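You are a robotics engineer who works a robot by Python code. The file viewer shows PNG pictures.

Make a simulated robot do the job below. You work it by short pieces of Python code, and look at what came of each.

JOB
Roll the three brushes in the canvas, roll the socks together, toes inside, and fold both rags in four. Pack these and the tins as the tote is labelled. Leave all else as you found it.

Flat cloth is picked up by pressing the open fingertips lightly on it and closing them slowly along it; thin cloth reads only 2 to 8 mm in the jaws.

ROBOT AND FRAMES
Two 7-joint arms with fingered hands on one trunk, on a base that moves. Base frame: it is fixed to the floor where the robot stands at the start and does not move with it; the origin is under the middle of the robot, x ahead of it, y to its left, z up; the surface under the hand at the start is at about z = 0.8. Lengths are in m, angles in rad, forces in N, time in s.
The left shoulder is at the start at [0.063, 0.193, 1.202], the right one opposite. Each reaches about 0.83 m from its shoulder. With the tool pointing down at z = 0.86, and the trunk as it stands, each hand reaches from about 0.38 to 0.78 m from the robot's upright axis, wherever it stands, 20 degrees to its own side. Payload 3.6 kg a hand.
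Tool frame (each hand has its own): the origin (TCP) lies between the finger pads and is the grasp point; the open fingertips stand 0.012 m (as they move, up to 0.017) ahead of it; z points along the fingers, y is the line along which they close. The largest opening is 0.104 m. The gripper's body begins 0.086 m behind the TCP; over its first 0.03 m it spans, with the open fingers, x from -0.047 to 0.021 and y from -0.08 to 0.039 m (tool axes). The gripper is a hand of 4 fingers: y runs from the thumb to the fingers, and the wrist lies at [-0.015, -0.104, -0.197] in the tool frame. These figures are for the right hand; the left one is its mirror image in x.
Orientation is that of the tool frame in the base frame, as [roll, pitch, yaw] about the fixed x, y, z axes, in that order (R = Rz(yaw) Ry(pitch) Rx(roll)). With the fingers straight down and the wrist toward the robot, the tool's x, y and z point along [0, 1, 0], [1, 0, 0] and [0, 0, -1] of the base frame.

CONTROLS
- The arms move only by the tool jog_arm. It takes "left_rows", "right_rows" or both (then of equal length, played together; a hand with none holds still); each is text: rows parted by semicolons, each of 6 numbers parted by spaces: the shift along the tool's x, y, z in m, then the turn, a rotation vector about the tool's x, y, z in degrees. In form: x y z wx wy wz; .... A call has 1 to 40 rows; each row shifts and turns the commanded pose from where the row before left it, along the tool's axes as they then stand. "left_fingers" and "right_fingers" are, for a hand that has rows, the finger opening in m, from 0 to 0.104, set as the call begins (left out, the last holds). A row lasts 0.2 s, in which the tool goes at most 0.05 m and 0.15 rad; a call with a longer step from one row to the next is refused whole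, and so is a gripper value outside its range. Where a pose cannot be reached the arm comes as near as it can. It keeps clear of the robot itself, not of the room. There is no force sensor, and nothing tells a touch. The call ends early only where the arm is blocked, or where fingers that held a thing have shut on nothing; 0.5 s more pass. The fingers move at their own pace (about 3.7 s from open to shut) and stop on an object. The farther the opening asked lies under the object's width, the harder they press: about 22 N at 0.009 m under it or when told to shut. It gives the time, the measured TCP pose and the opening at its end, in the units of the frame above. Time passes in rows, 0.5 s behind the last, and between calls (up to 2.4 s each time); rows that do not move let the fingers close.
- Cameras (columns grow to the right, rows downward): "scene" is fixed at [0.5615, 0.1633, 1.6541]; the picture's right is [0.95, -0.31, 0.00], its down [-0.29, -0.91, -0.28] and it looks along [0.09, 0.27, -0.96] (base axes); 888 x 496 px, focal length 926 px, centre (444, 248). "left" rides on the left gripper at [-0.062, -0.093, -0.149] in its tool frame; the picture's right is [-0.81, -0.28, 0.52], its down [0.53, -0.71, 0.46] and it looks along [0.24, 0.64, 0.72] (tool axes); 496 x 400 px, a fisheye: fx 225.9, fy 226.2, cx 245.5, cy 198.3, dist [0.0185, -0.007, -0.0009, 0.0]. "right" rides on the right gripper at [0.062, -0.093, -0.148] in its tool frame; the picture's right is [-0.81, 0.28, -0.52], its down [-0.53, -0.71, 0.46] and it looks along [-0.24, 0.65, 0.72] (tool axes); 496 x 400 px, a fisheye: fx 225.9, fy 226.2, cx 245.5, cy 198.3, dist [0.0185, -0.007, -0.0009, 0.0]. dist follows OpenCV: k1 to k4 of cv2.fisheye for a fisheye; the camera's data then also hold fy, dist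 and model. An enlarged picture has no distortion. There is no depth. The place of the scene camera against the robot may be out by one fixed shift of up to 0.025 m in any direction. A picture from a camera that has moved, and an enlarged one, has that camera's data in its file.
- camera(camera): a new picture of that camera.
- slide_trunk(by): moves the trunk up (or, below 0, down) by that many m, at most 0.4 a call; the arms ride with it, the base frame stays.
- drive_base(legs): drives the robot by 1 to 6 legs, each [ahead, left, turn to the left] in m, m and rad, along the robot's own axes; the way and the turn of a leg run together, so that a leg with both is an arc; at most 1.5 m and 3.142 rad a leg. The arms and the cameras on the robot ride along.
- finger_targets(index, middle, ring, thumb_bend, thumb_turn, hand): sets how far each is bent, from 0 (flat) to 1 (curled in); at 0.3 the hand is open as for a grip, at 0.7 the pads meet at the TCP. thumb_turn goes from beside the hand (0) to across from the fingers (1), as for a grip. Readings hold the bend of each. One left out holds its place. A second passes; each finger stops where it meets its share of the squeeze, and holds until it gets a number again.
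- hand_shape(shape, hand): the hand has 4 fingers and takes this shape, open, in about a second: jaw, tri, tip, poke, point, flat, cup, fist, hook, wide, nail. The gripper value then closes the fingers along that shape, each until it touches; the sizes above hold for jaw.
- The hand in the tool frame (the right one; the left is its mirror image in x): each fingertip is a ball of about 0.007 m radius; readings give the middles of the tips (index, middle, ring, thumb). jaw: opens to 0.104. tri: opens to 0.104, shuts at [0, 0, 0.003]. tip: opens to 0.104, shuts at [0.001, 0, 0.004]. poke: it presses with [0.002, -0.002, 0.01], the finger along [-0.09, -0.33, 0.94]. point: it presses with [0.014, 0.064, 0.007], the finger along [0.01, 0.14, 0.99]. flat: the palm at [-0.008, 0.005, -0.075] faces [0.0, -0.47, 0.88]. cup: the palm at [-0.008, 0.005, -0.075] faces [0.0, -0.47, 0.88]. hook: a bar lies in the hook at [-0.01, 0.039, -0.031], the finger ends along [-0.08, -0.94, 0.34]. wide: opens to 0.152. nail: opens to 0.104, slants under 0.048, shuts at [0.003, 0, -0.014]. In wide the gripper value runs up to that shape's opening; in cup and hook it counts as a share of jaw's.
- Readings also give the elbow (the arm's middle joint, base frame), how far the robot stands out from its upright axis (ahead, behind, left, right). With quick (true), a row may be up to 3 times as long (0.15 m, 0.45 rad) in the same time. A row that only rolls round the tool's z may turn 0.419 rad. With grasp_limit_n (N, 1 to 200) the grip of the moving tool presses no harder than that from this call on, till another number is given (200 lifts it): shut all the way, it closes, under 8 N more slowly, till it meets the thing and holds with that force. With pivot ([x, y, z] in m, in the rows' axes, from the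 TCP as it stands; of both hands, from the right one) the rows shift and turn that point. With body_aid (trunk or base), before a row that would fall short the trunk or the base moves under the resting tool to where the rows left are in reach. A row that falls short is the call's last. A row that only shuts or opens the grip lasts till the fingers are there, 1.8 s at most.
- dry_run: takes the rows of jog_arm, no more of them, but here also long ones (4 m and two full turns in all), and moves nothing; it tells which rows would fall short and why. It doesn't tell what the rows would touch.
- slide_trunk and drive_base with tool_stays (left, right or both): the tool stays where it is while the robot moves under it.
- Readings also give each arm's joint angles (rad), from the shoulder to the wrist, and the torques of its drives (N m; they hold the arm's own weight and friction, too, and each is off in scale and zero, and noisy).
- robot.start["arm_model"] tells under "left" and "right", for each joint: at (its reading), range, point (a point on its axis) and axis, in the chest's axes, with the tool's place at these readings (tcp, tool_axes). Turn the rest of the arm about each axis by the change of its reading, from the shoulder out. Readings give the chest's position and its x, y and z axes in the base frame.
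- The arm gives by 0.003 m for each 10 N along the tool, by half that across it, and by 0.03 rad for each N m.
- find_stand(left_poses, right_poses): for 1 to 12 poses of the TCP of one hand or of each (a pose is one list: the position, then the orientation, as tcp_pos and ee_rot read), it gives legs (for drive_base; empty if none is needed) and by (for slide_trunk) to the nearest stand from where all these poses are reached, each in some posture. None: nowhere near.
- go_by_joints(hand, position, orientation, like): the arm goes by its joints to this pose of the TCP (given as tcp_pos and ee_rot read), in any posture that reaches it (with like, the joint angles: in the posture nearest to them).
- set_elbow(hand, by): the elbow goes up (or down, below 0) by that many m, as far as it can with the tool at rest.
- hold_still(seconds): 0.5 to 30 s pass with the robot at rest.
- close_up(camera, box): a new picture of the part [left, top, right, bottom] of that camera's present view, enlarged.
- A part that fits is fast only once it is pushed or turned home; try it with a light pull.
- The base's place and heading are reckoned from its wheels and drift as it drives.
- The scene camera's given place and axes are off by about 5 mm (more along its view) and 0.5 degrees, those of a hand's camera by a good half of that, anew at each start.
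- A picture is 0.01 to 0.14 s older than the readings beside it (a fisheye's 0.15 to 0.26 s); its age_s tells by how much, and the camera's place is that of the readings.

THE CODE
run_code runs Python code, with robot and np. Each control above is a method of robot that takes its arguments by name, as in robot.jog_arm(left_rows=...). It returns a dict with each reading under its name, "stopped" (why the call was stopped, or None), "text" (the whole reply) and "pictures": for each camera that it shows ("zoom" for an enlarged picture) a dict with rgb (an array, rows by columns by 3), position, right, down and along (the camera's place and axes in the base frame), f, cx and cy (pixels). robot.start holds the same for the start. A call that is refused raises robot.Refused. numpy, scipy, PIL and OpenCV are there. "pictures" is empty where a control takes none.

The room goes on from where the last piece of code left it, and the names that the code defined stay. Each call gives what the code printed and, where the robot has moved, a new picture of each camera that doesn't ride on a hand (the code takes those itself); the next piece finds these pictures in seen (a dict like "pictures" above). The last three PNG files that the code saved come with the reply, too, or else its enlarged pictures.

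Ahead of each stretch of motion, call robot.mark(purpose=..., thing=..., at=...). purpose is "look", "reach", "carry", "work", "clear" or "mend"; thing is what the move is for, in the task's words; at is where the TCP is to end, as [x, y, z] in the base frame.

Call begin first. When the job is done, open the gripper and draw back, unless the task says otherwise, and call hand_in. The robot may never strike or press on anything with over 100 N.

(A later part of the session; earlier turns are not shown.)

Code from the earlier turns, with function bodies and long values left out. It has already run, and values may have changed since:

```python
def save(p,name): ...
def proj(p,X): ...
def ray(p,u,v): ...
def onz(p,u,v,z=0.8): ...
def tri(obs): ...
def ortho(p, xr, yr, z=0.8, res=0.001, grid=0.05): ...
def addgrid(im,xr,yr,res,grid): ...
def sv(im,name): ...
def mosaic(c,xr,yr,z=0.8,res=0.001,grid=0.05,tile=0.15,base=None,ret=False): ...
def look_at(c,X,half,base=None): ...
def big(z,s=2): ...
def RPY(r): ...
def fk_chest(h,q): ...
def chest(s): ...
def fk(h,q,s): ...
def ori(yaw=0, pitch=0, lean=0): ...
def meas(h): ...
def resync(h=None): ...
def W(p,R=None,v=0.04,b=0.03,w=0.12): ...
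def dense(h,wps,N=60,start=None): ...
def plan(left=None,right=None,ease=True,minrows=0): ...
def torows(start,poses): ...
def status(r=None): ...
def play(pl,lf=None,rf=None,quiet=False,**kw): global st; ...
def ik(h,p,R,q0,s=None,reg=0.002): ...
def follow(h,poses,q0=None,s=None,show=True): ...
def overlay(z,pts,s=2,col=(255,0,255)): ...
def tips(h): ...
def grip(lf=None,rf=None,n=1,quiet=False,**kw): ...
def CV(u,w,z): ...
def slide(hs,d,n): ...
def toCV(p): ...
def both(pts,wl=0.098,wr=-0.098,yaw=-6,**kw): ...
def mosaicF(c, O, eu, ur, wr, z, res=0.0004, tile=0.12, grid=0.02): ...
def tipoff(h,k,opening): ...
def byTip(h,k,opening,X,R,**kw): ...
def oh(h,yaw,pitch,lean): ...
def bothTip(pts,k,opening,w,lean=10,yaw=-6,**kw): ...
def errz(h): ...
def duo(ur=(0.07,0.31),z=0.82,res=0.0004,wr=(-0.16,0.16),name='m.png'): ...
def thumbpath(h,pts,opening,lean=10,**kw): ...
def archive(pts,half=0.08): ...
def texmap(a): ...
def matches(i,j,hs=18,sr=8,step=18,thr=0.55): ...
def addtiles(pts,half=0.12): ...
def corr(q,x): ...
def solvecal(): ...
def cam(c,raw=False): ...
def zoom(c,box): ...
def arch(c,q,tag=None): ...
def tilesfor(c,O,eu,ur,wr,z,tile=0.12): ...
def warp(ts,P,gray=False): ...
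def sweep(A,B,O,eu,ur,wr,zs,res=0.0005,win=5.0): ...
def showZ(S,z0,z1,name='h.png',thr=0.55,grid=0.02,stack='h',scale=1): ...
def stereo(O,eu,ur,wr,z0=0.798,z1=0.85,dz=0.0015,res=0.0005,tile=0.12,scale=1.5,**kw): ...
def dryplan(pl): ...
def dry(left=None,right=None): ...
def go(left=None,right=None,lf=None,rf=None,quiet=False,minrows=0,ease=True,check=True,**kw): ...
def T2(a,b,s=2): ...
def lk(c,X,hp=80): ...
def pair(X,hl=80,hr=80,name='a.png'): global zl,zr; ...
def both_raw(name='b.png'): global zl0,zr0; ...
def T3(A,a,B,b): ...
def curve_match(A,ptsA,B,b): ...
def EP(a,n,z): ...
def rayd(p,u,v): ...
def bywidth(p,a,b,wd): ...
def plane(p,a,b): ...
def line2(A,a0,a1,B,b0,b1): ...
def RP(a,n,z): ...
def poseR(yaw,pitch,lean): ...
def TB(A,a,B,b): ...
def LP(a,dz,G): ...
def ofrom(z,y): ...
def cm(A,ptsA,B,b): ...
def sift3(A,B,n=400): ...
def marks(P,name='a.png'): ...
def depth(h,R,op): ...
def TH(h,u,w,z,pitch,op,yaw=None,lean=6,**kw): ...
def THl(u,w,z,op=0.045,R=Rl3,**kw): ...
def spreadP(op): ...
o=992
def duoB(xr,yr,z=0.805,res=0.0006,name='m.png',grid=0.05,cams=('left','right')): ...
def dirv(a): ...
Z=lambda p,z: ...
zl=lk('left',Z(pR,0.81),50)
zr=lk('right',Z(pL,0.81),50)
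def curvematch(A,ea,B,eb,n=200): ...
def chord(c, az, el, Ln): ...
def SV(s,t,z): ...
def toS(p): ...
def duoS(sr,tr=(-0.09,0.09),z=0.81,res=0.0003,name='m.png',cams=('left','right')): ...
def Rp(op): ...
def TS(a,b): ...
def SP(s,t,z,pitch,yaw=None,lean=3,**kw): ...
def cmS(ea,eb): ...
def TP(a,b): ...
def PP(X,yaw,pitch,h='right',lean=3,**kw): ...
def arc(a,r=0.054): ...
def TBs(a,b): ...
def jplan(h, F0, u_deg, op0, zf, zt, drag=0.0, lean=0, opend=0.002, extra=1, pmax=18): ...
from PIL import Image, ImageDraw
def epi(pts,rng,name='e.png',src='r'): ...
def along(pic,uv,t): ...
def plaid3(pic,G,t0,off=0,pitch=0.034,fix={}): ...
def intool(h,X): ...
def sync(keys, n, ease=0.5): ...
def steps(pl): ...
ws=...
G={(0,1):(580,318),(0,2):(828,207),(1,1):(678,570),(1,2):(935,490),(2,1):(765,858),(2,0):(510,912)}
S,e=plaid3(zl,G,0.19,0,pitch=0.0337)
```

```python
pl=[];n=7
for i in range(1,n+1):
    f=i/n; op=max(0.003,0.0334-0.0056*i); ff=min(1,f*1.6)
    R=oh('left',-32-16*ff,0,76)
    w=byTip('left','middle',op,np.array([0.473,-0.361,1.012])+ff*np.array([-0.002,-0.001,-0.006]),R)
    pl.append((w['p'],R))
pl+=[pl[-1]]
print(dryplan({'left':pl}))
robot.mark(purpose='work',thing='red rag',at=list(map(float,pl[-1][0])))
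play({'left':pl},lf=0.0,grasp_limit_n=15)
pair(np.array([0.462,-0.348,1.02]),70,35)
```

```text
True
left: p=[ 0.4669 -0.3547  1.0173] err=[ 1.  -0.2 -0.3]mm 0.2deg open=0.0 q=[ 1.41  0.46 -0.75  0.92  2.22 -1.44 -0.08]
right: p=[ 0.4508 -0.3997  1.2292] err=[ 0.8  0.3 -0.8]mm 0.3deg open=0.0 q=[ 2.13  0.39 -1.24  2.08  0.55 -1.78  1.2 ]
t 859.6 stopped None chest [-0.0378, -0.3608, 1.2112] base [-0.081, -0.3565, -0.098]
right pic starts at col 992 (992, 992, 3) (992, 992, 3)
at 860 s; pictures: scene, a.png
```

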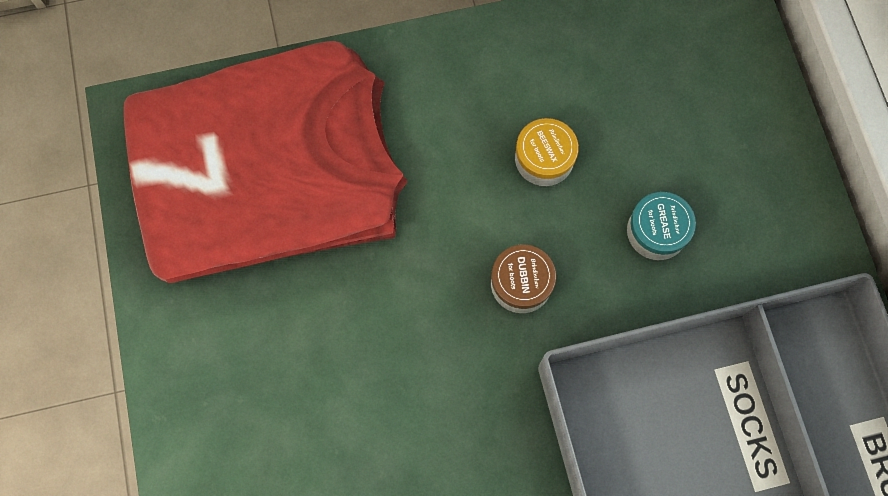

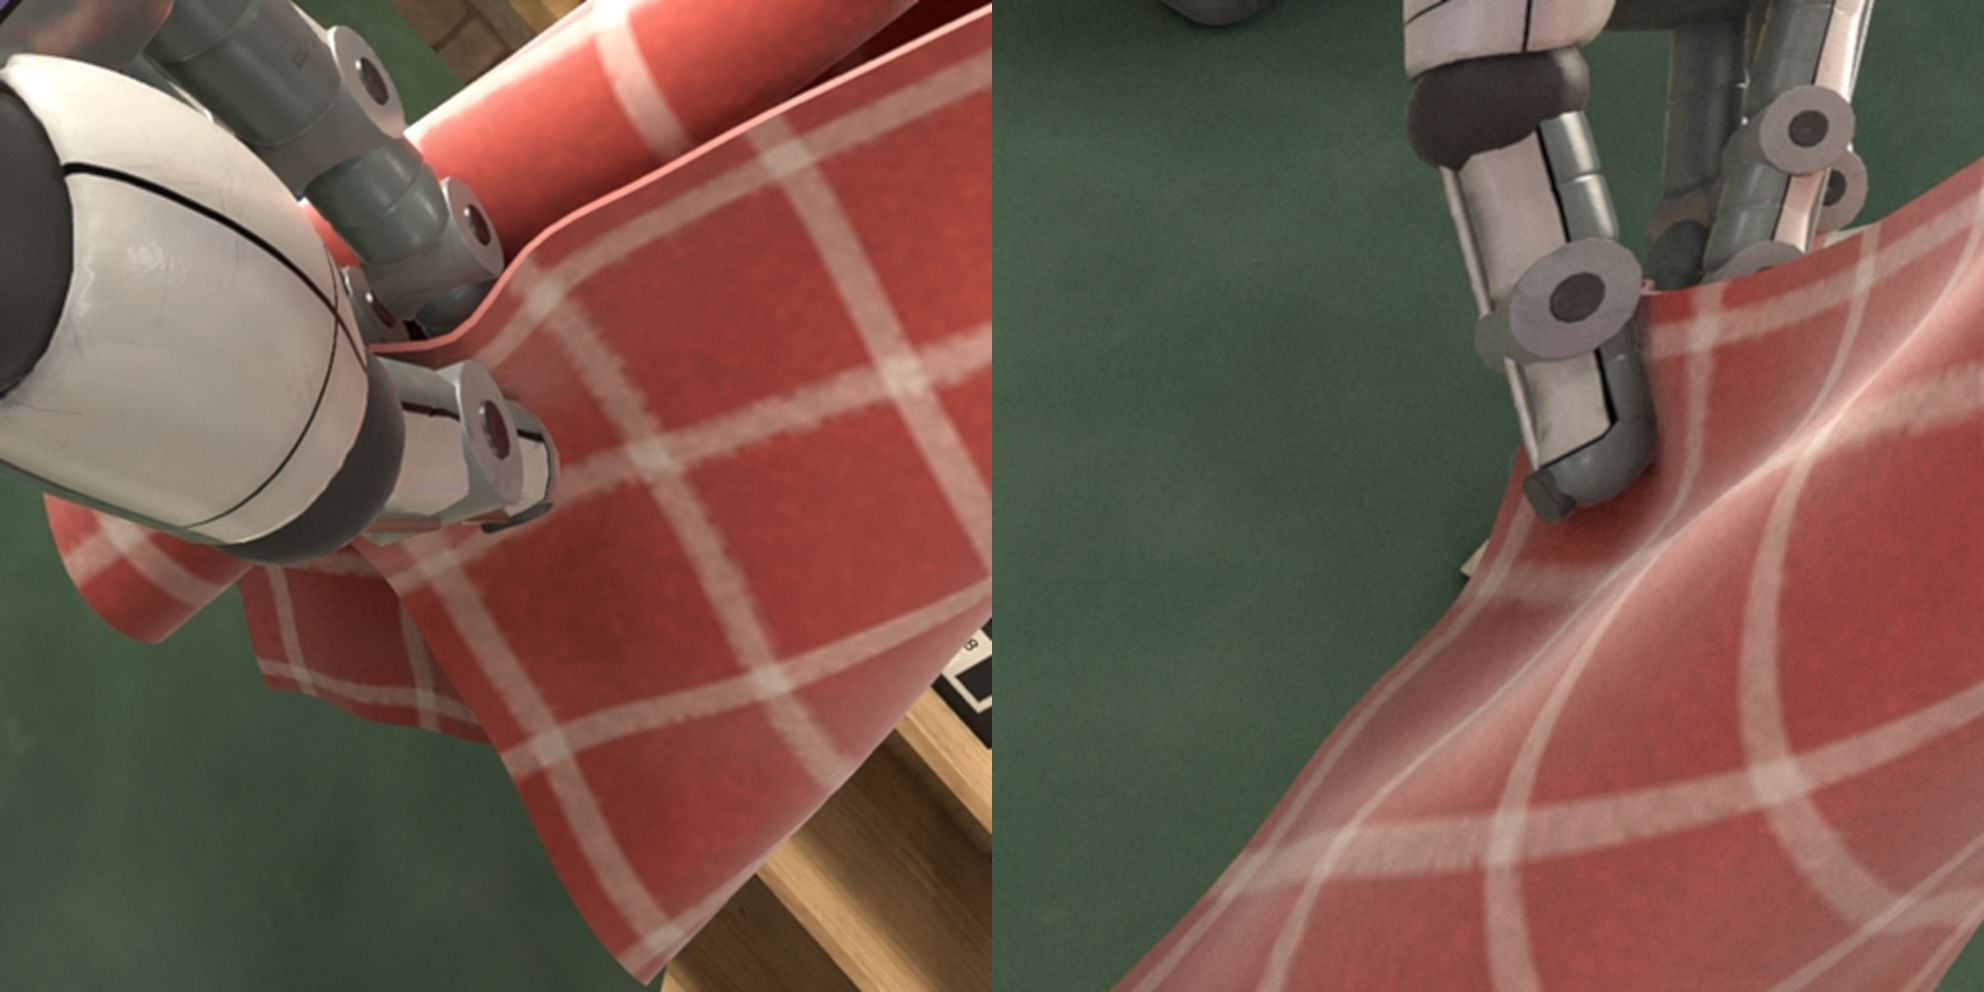

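```python
def two(c,az,el,Ln):
    # centre c; az: heading the sheet faces (deg); el: right end raised by el deg
    l=dirv(az+90)*np.cos(np.radians(el))-np.array([0,0,1.])*np.sin(np.radians(el))
    return np.array(c)+l*Ln/2, np.array(c)-l*Ln/2
kl=[];kr=[]
for c,el,Ln,Rl,Rr in [([0.445,-0.36,1.12],52,0.21,oh('left',-32,3,55),oh('right',3,28,-10)),([0.42,-0.33,1.115],26,0.208,oh('left',-17,7,33),oh('right',0,20,-10)),([0.40,-0.31,1.11],0,0.213,oh('left',-5,10,12),oh('right',-5,10,-10))]:
    a,b=two(c,-5,el,Ln); kl.append(W(a,Rl)); kr.append(W(b,Rr))
pl=sync({'left':kl,'right':kr},15); steps(pl); print(dryplan(pl))
```

```text
left max step 0.0192 max rot 0.125
right max step 0.0139 max rot 0.044
dist [0.216 0.215 0.214 0.212 0.211 0.209 0.208 0.207 0.208 0.208 0.209 0.21  0.211 0.212 0.213]
True
at 863 s; pictures: scene
```

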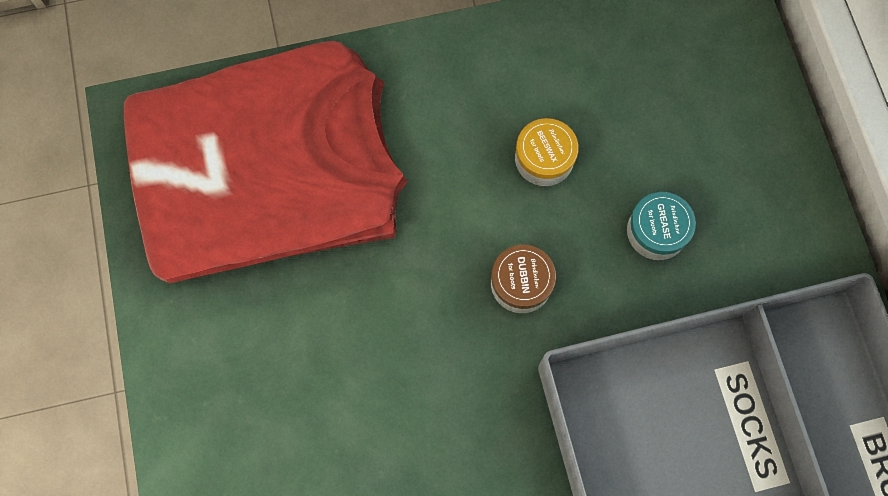

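```python
robot.mark(purpose='work',thing='red rag',at=list(map(float,kr[-1]['p'])))
try: play(pl)
except Exception as e: print(e)
robot.hold_still(seconds=1.0)
both_raw()
pair(np.array([0.40,-0.31,1.0]),100,100)
```

```text
left: p=[ 0.4102 -0.2045  1.1096] err=[ 0.9 -0.6 -0.4]mm 0.2deg open=0.0 q=[ 1.62  1.22 -0.83  2.33  1.1  -1.36  1.11]
right: p=[ 0.3914 -0.4156  1.1087] err=[ 0.7  0.5 -1.3]mm 0.4deg open=0.0 q=[ 2.3   0.39 -1.57  2.09  1.06 -1.77  1.58]
t 866.5 stopped None chest [-0.0378, -0.3606, 1.211] base [-0.081, -0.3565, -0.098]
right pic starts at col 992 (992, 992, 3) (992, 992, 3)
at 869 s; pictures: scene, b.png, a.png
```

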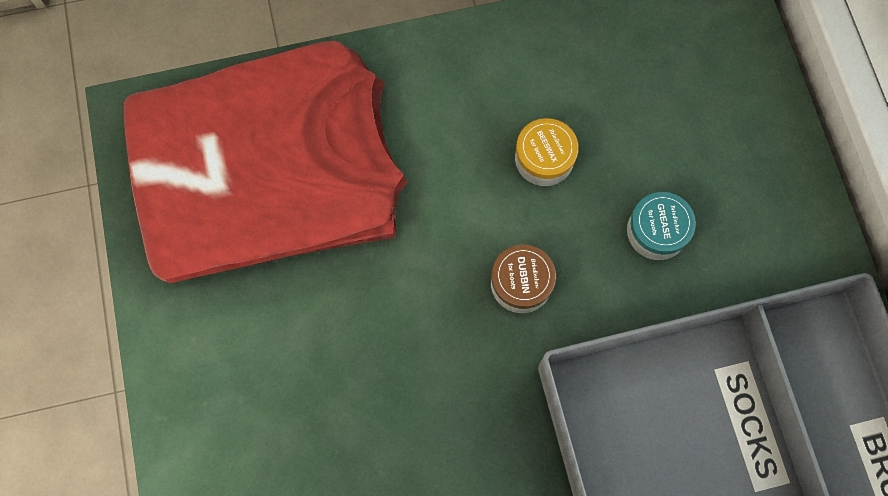

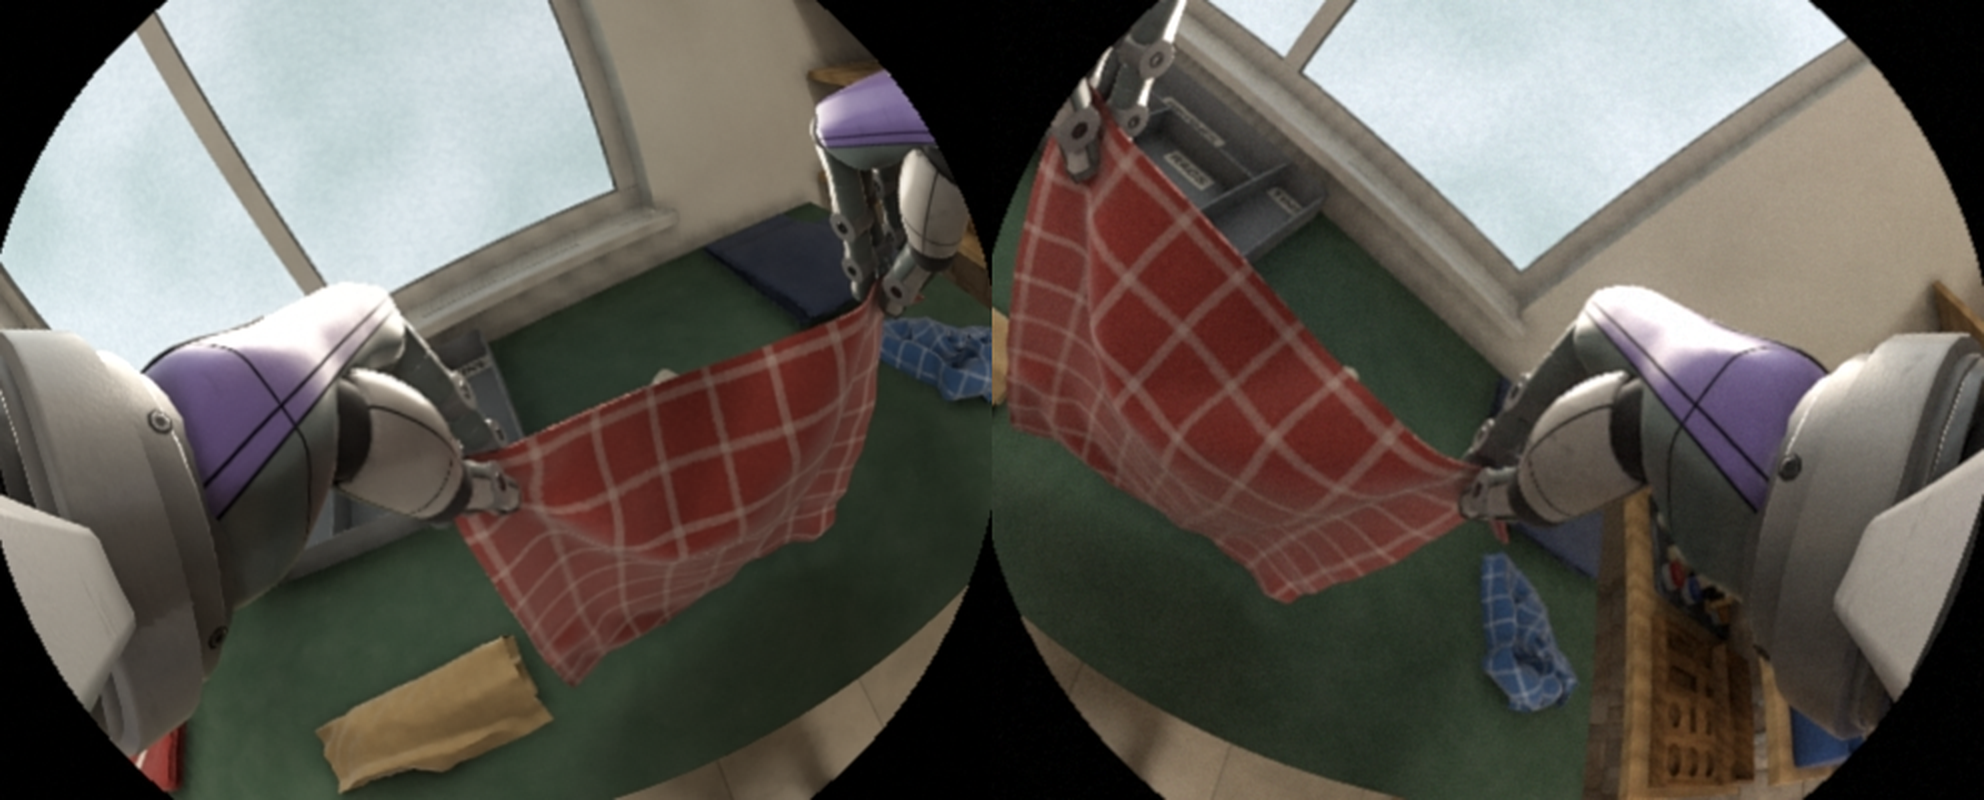

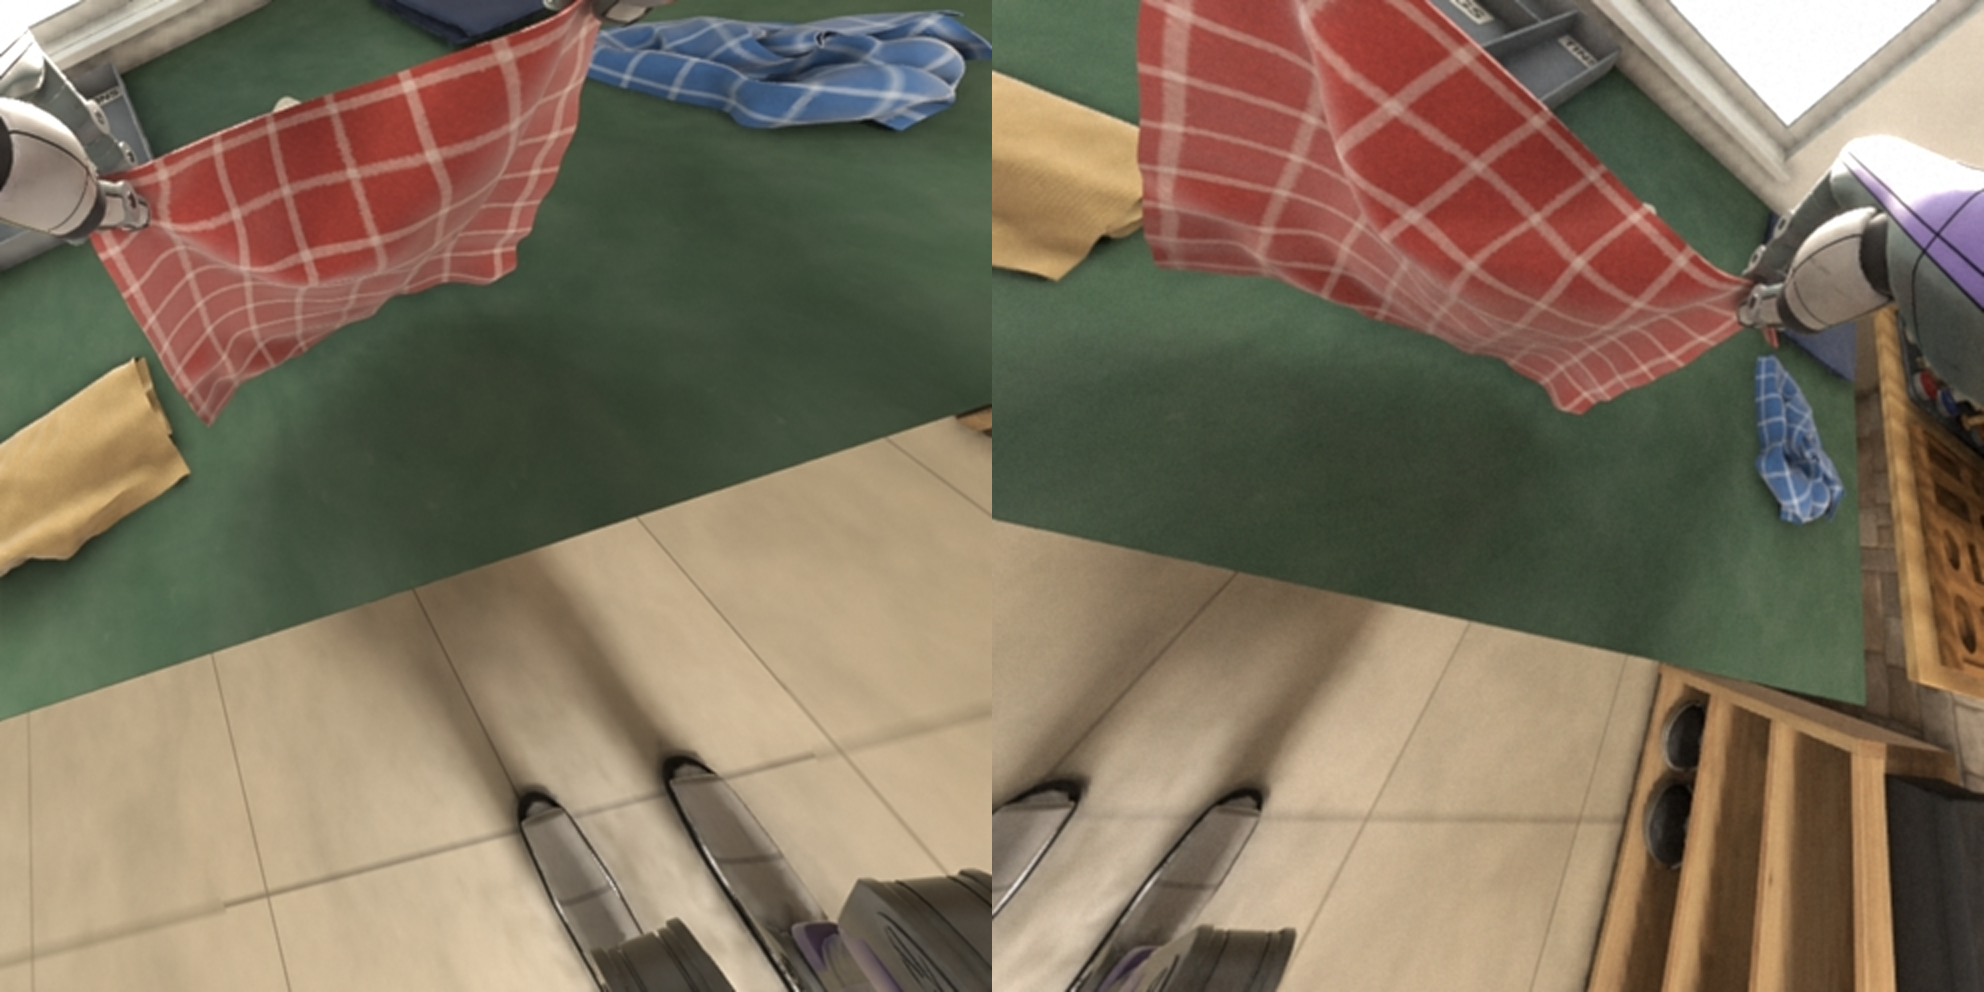

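```python
print(TBs((208,424),(1157,265)),TBs((515,268),(1578,414)))
def quad(Xs,hs,name='a.png'):
    # 2 x n enlarged views at native size
    global Q
    Q=[]
    for X,hh in zip(Xs,hs):
        Q.append((lk('left',np.array(X),hh),lk('right',np.array(X),hh)))
    H=496; out=np.zeros((2*H,len(Xs)*H,3),np.uint8)
    for i,(a,b) in enumerate(Q):
        for j,p in enumerate((a,b)):
            r=p['rgb'][:H,:H]; out[j*H:j*H+r.shape[0],i*H:i*H+r.shape[1]]=r
    Image.fromarray(out).save(name)
def TQ(a,b):
    i=int(a[0]//496); A,B=Q[i]
    return TB(A,((a[0]-496*i)*2,a[1]*2),B,((b[0]-496*i)*2,(b[1]-496)*2))
quad([[0.41,-0.185,0.875],[0.40,-0.31,0.875],[0.39,-0.42,0.875],[0.40,-0.31,1.11]],[22,22,22,60])
```

```text
(array([ 0.384 , -0.161 ,  0.8459]), array([0.0005, 0.0005])) (array([ 0.3821, -0.4365,  0.8482]), array([0., 0.]))
at 874 s; pictures: a.png
```

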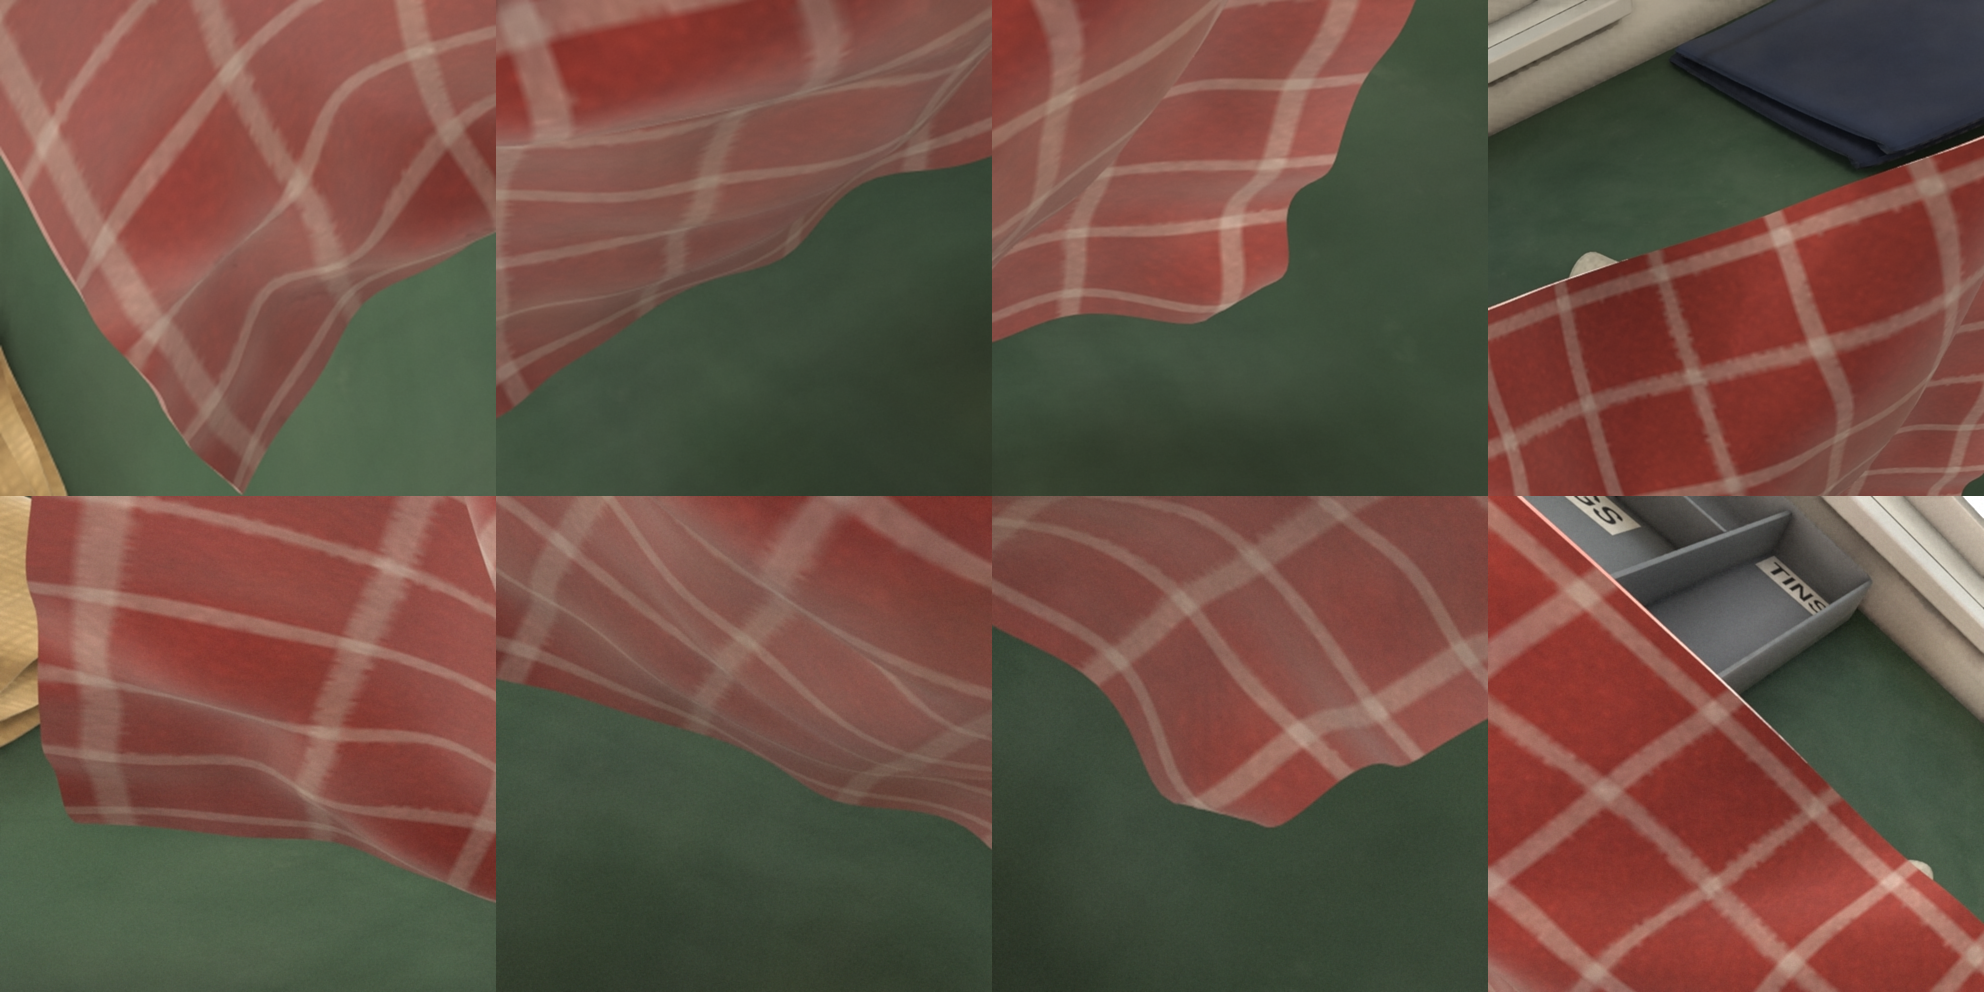

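```python
def kk(x,z,pit,Ln=0.224,yc=-0.305,ll=10,lr=-8,az=-5,x0=0.40):
    c=np.array([x0,yc,z])+(x-x0)*dirv(az)
    a,b=two(c,az,0,Ln); return W(a,oh('left',az,pit,ll)),W(b,oh('right',az,pit,lr))
def keys2(lst): 
    K=[kk(*a) if isinstance(a,tuple) else a for a in lst]; return {'left':[k[0] for k in K],'right':[k[1] for k in K]}
for xs in (0.345,0.36):
  for pit in (5,12):
    pl=sync(keys2([(xs+0.015,1.09,pit),(xs,1.072,pit),(xs+0.015,1.055,pit),(xs+0.05,1.02,pit-5),(xs+0.09,0.98,pit-8),(xs+0.13,0.94,pit-5),(xs+0.10,0.925,15),(xs+0.06,0.895,28),(xs+0.025,0.855,38),(xs+0.008,0.824,42)]),36)
    print(xs,pit,dryplan(pl))
```

```text
0.345 5 True
DRY: ['left hand would fall short: row 7, 8 (row 7: joint 4 at its end (1 is at the shoulder); short by 0.009 m and 0.0 rad; another posture of the arm reaches the last pose; with body_aid the robot looks for a place from which the rows are in reach)']
0.345 12 False
0.36 5 True
0.36 12 True
at 877 s; pictures: scene
```

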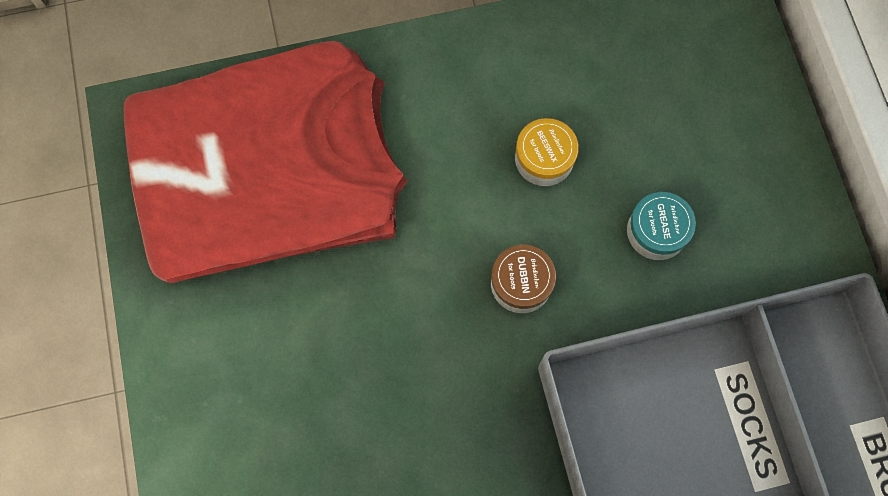

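```python
xs=0.35
pl=sync(keys2([(xs+0.015,1.09,6),(xs,1.072,3),(xs+0.012,1.057,2),(xs+0.04,1.035,0),(xs+0.075,1.005,-3)]),18,ease=0.3); steps(pl)
robot.mark(purpose='work',thing='red rag',at=list(map(float,pl['right'][-1][0])))
try: play(pl)
except Exception as e: print(e)
both_raw()
duoB((0.28,0.52),(-0.48,-0.12),0.803,0.0004,grid=0.02)
```

```text
left max step 0.0117 max rot 0.021
right max step 0.0117 max rot 0.021
dist [0.216 0.22  0.222 0.224 0.224 0.224 0.224 0.224 0.224 0.224 0.224 0.224 0.224 0.224 0.224 0.224 0.224 0.224]
left: p=[ 0.4357 -0.1962  1.0049] err=[ 1.  -0.6 -0.1]mm 0.1deg open=0.0 q=[ 1.5   1.12 -0.96  2.11  1.07 -1.31  0.99]
right: p=[ 0.4158 -0.4185  1.0042] err=[ 0.7  0.3 -0.8]mm 0.2deg open=0.0 q=[ 2.13  0.39 -1.7   1.91  1.05 -1.55  1.49]
t 881.2 stopped None chest [-0.0378, -0.3606, 1.2111] base [-0.081, -0.3565, -0.098]
at 885 s; pictures: scene, b.png, m.png
```

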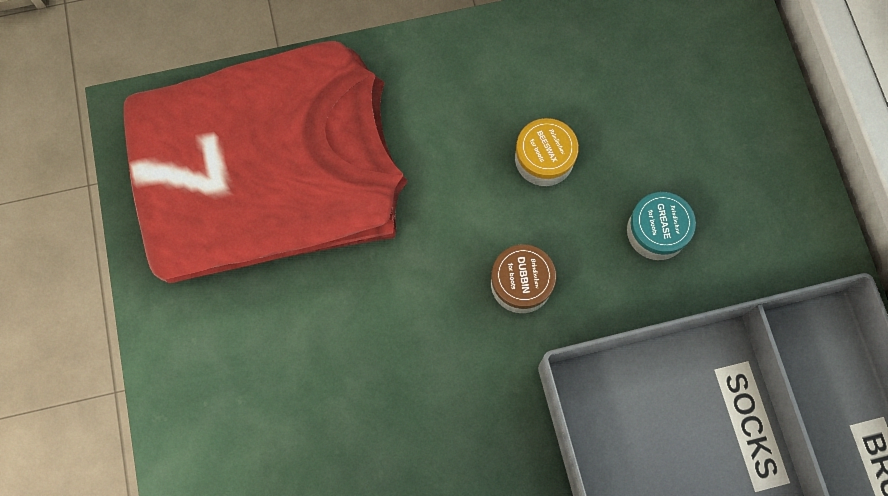

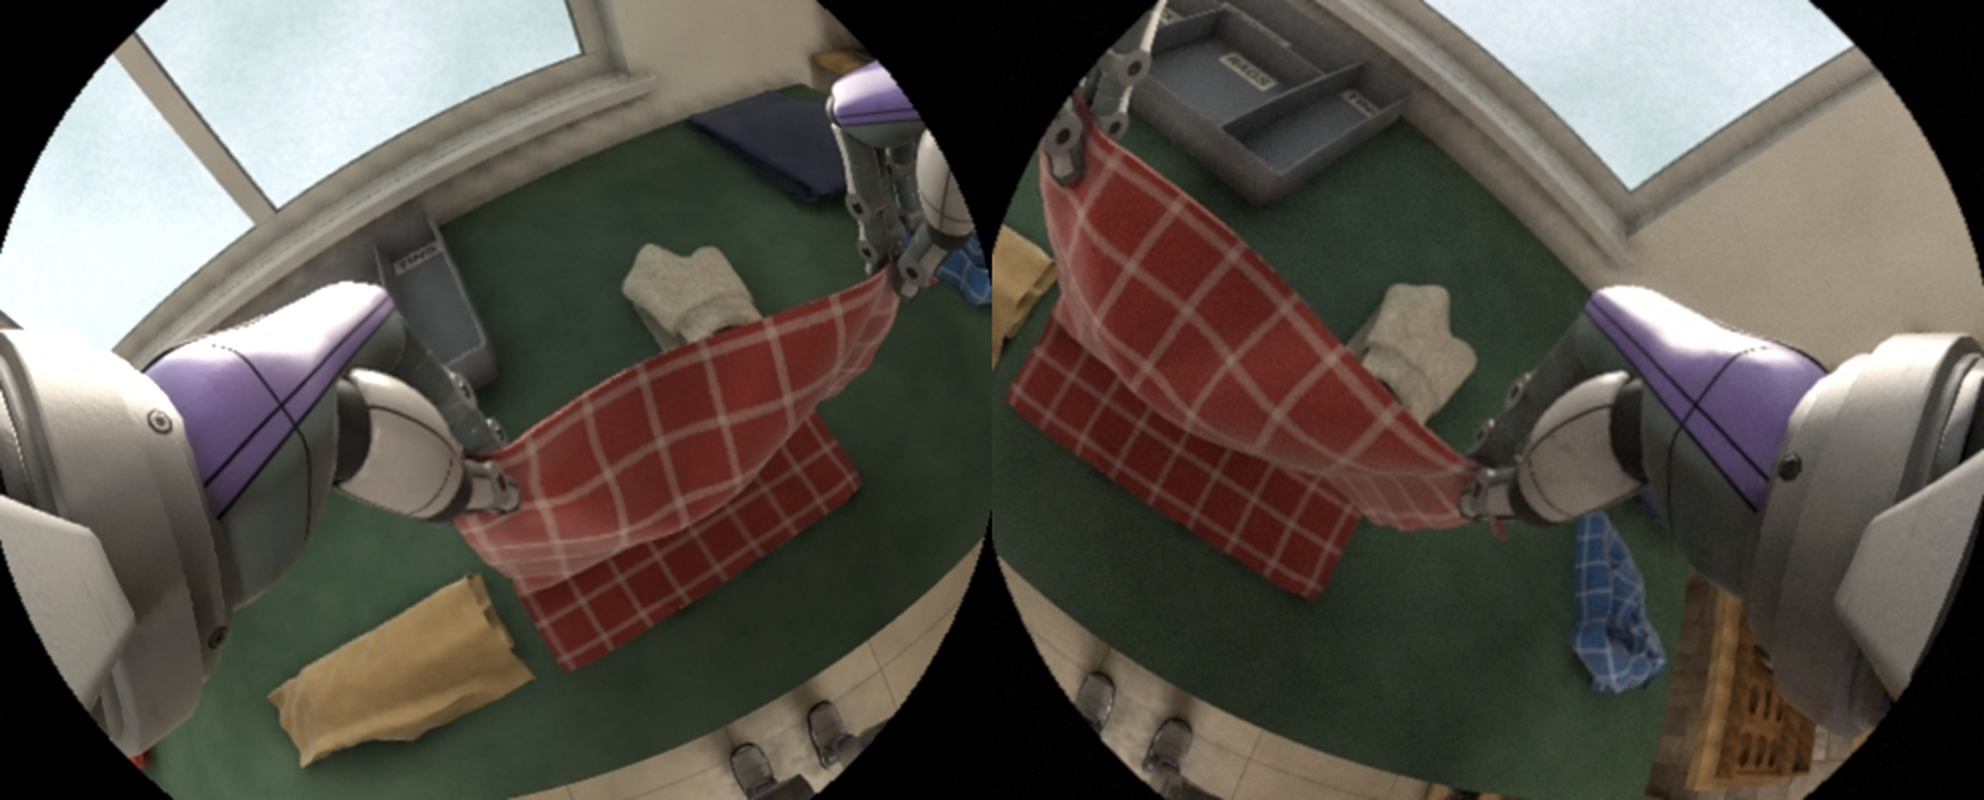

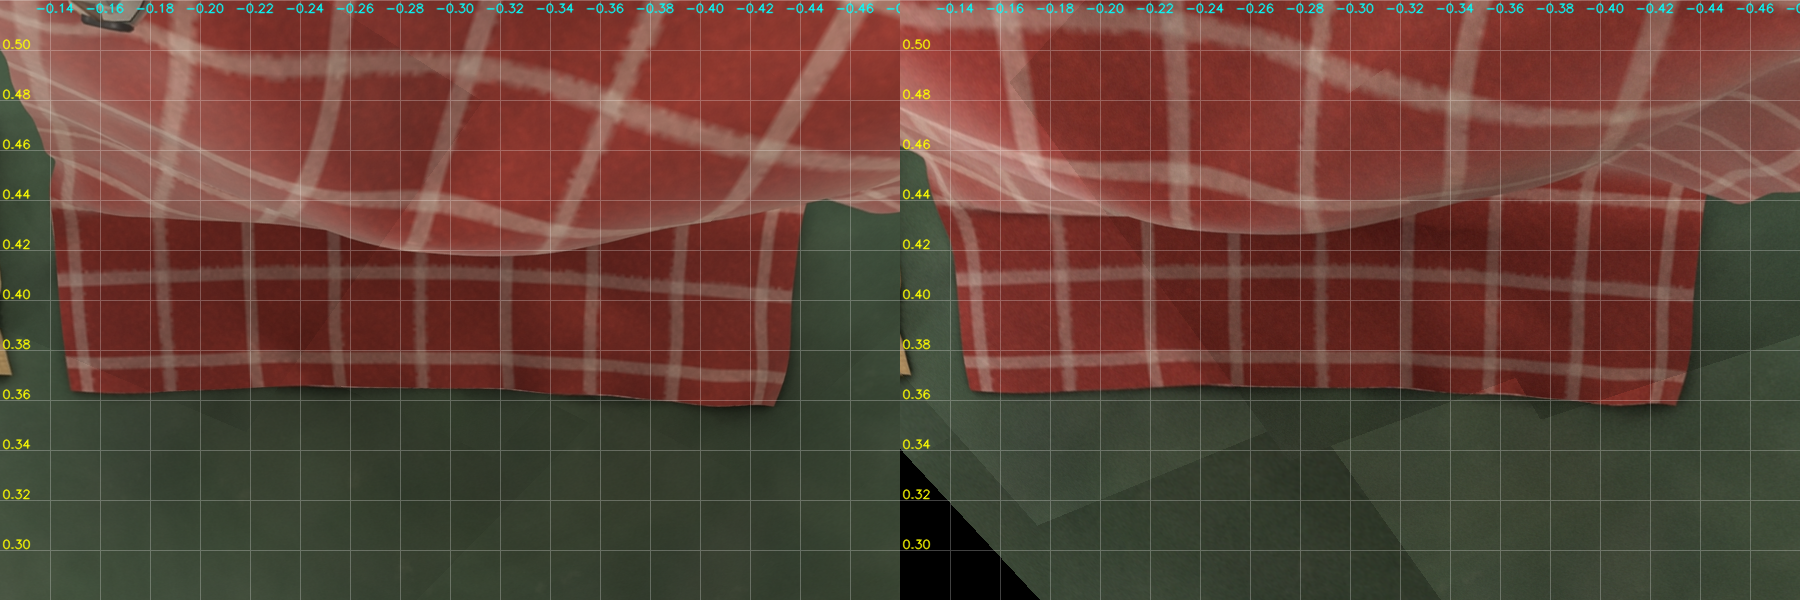

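```python
def k2(x,z,pit,yc,az,Ln,ll=8,lr=-8):
    a,b=two([x,yc,z],az,0,Ln); return W(a,oh('left',az,pit,ll)),W(b,oh('right',az,pit,lr))
K=[k2(0.462,0.968,-3,-0.300,-3.5,0.23),k2(0.48,0.938,4,-0.295,-2.5,0.234),k2(0.458,0.917,16,-0.292,-1.8,0.234),k2(0.422,0.887,28,-0.291,-1.5,0.234),k2(0.394,0.85,38,-0.2905,-1.5,0.234)]
pl=sync(keys2(K),20,ease=0.3); steps(pl); print(dryplan(pl))
robot.mark(purpose='work',thing='red rag',at=list(map(float,pl['right'][-1][0])))
try: play(pl)
except Exception as e: print(e)
both_raw()
duoB((0.30,0.54),(-0.48,-0.12),0.803,0.0004,grid=0.02)
```

```text
Traceback (most recent call last):
  File "code371", line 4, in <module>
    pl=sync(keys2(K),20,ease=0.3); steps(pl); print(dryplan(pl))
            ~~~~~^^^
  File "code369", line 5, in keys2
    K=[kk(*a) if isinstance(a,tuple) else a for a in lst]; return {'left':[k[0] for k in K],'right':[k[1] for k in K]}
       ~~^^^^
TypeError: kk() missing 1 required positional argument: 'pit'
at 885 s; pictures: none, as the robot has not moved
```

```python
def kd(K): return {'left':[k[0] for k in K],'right':[k[1] for k in K]}
pl=sync(kd(K),20,ease=0.3); steps(pl); ok=dryplan(pl); print(ok)
if ok:
    robot.mark(purpose='work',thing='red rag',at=list(map(float,pl['right'][-1][0])))
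    try: play(pl)
    except Exception as e: print(e)
    both_raw()
    duoB((0.30,0.54),(-0.48,-0.12),0.803,0.0004,grid=0.02)
```

```text
left max step 0.0138 max rot 0.061
right max step 0.0135 max rot 0.061
dist [0.225 0.227 0.228 0.229 0.23  0.232 0.233 0.234 0.234 0.234 0.234 0.234 0.234 0.234 0.234 0.234 0.234 0.234 0.234 0.234]
True
left: p=[ 0.398  -0.1738  0.8501] err=[ 0.9 -0.3  0.1]mm 0.2deg open=0.0 q=[ 0.61  1.16 -1.03  2.16 -0.8  -0.93  1.94]
right: p=[ 0.3913 -0.407   0.849 ] err=[ 0.4  0.5 -1. ]mm 0.3deg open=0.0 q=[ 1.68  0.24 -2.2   1.96 -0.18 -1.84  2.05]
t 891.6 stopped None chest [-0.0379, -0.3607, 1.2113] base [-0.081, -0.3565, -0.098]
at 895 s; pictures: scene, b.png, m.png
```

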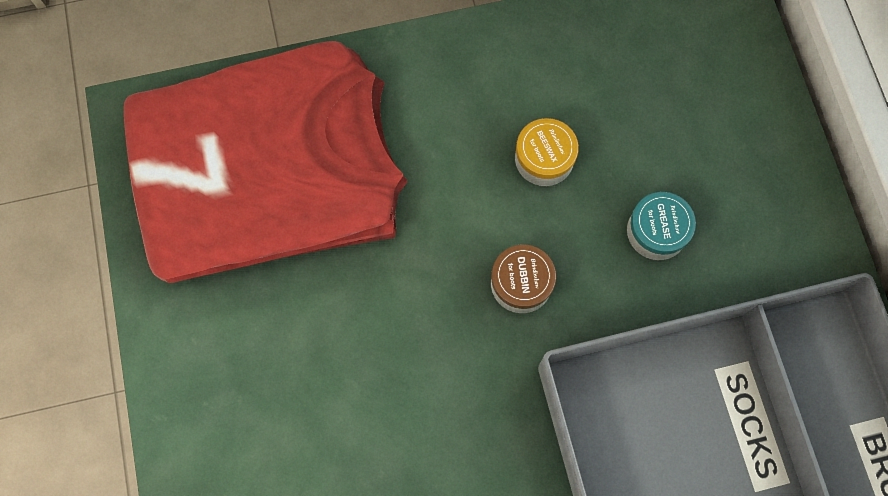

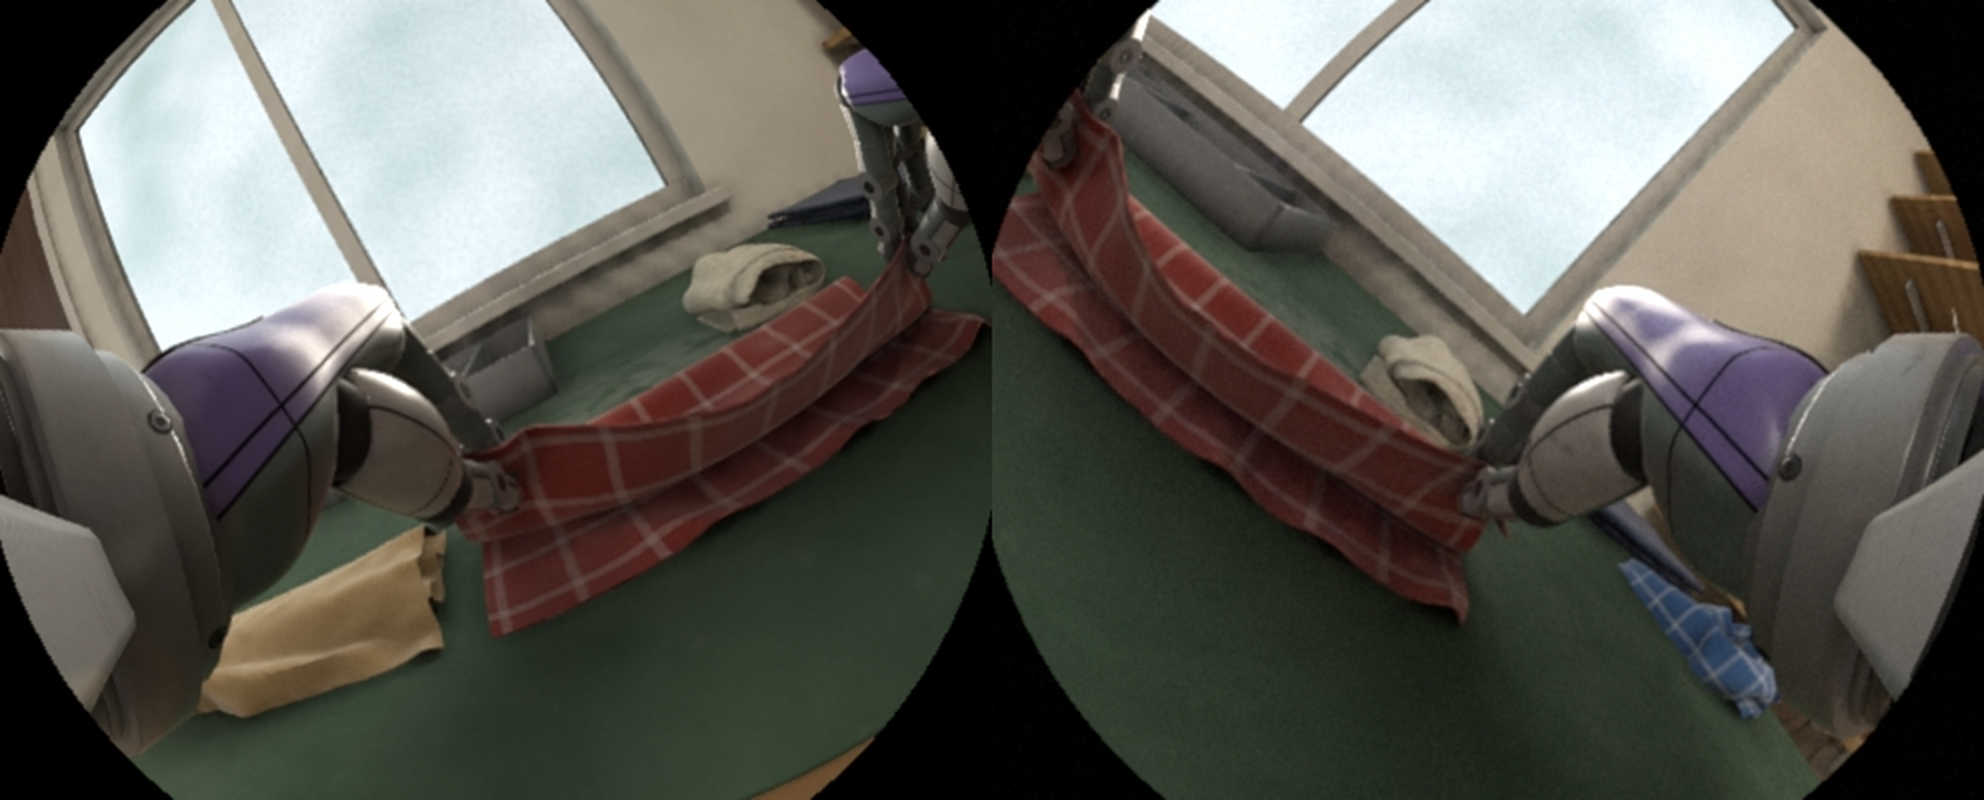

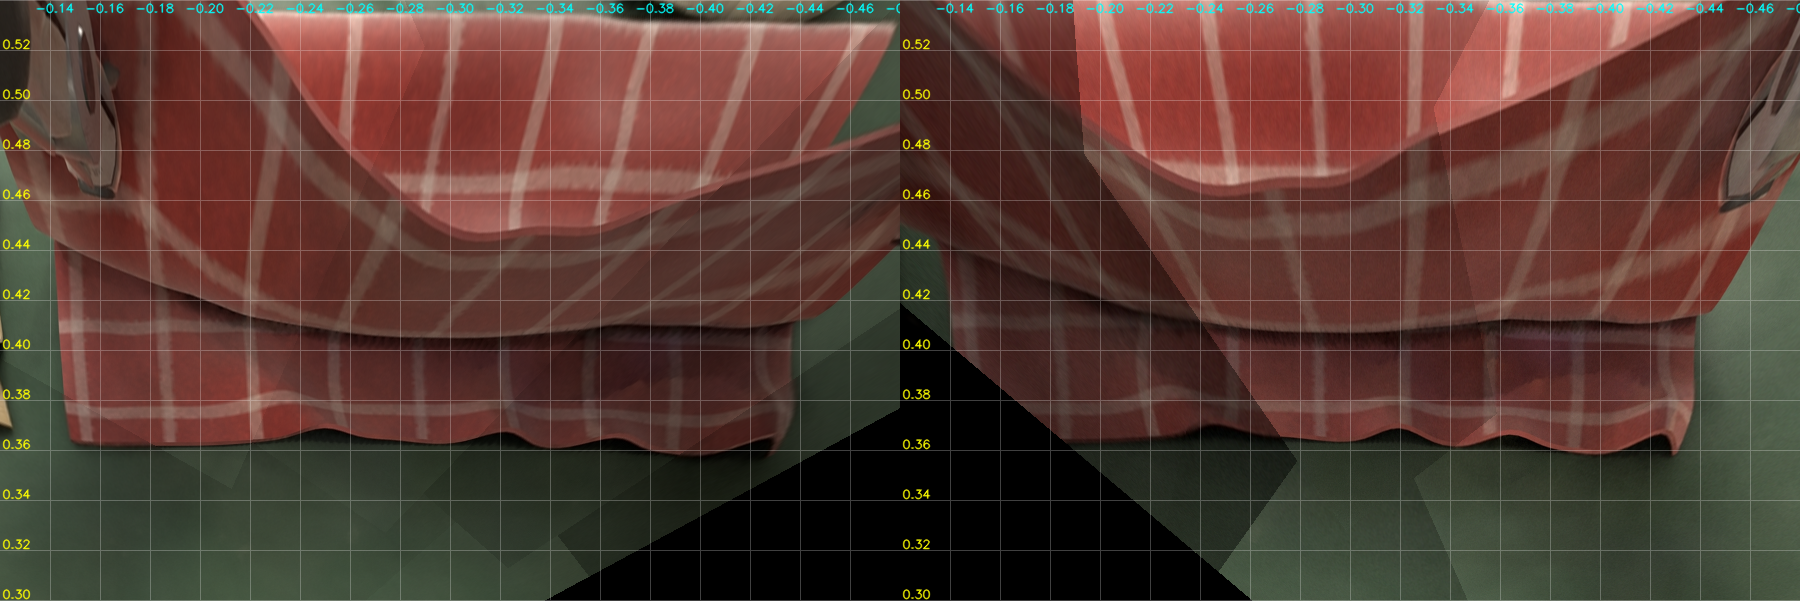

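```python
pair(np.array([0.40,-0.29,0.825]),75,75)
```

```text
right pic starts at col 992 (992, 992, 3) (992, 992, 3)
at 898 s; pictures: a.png
```

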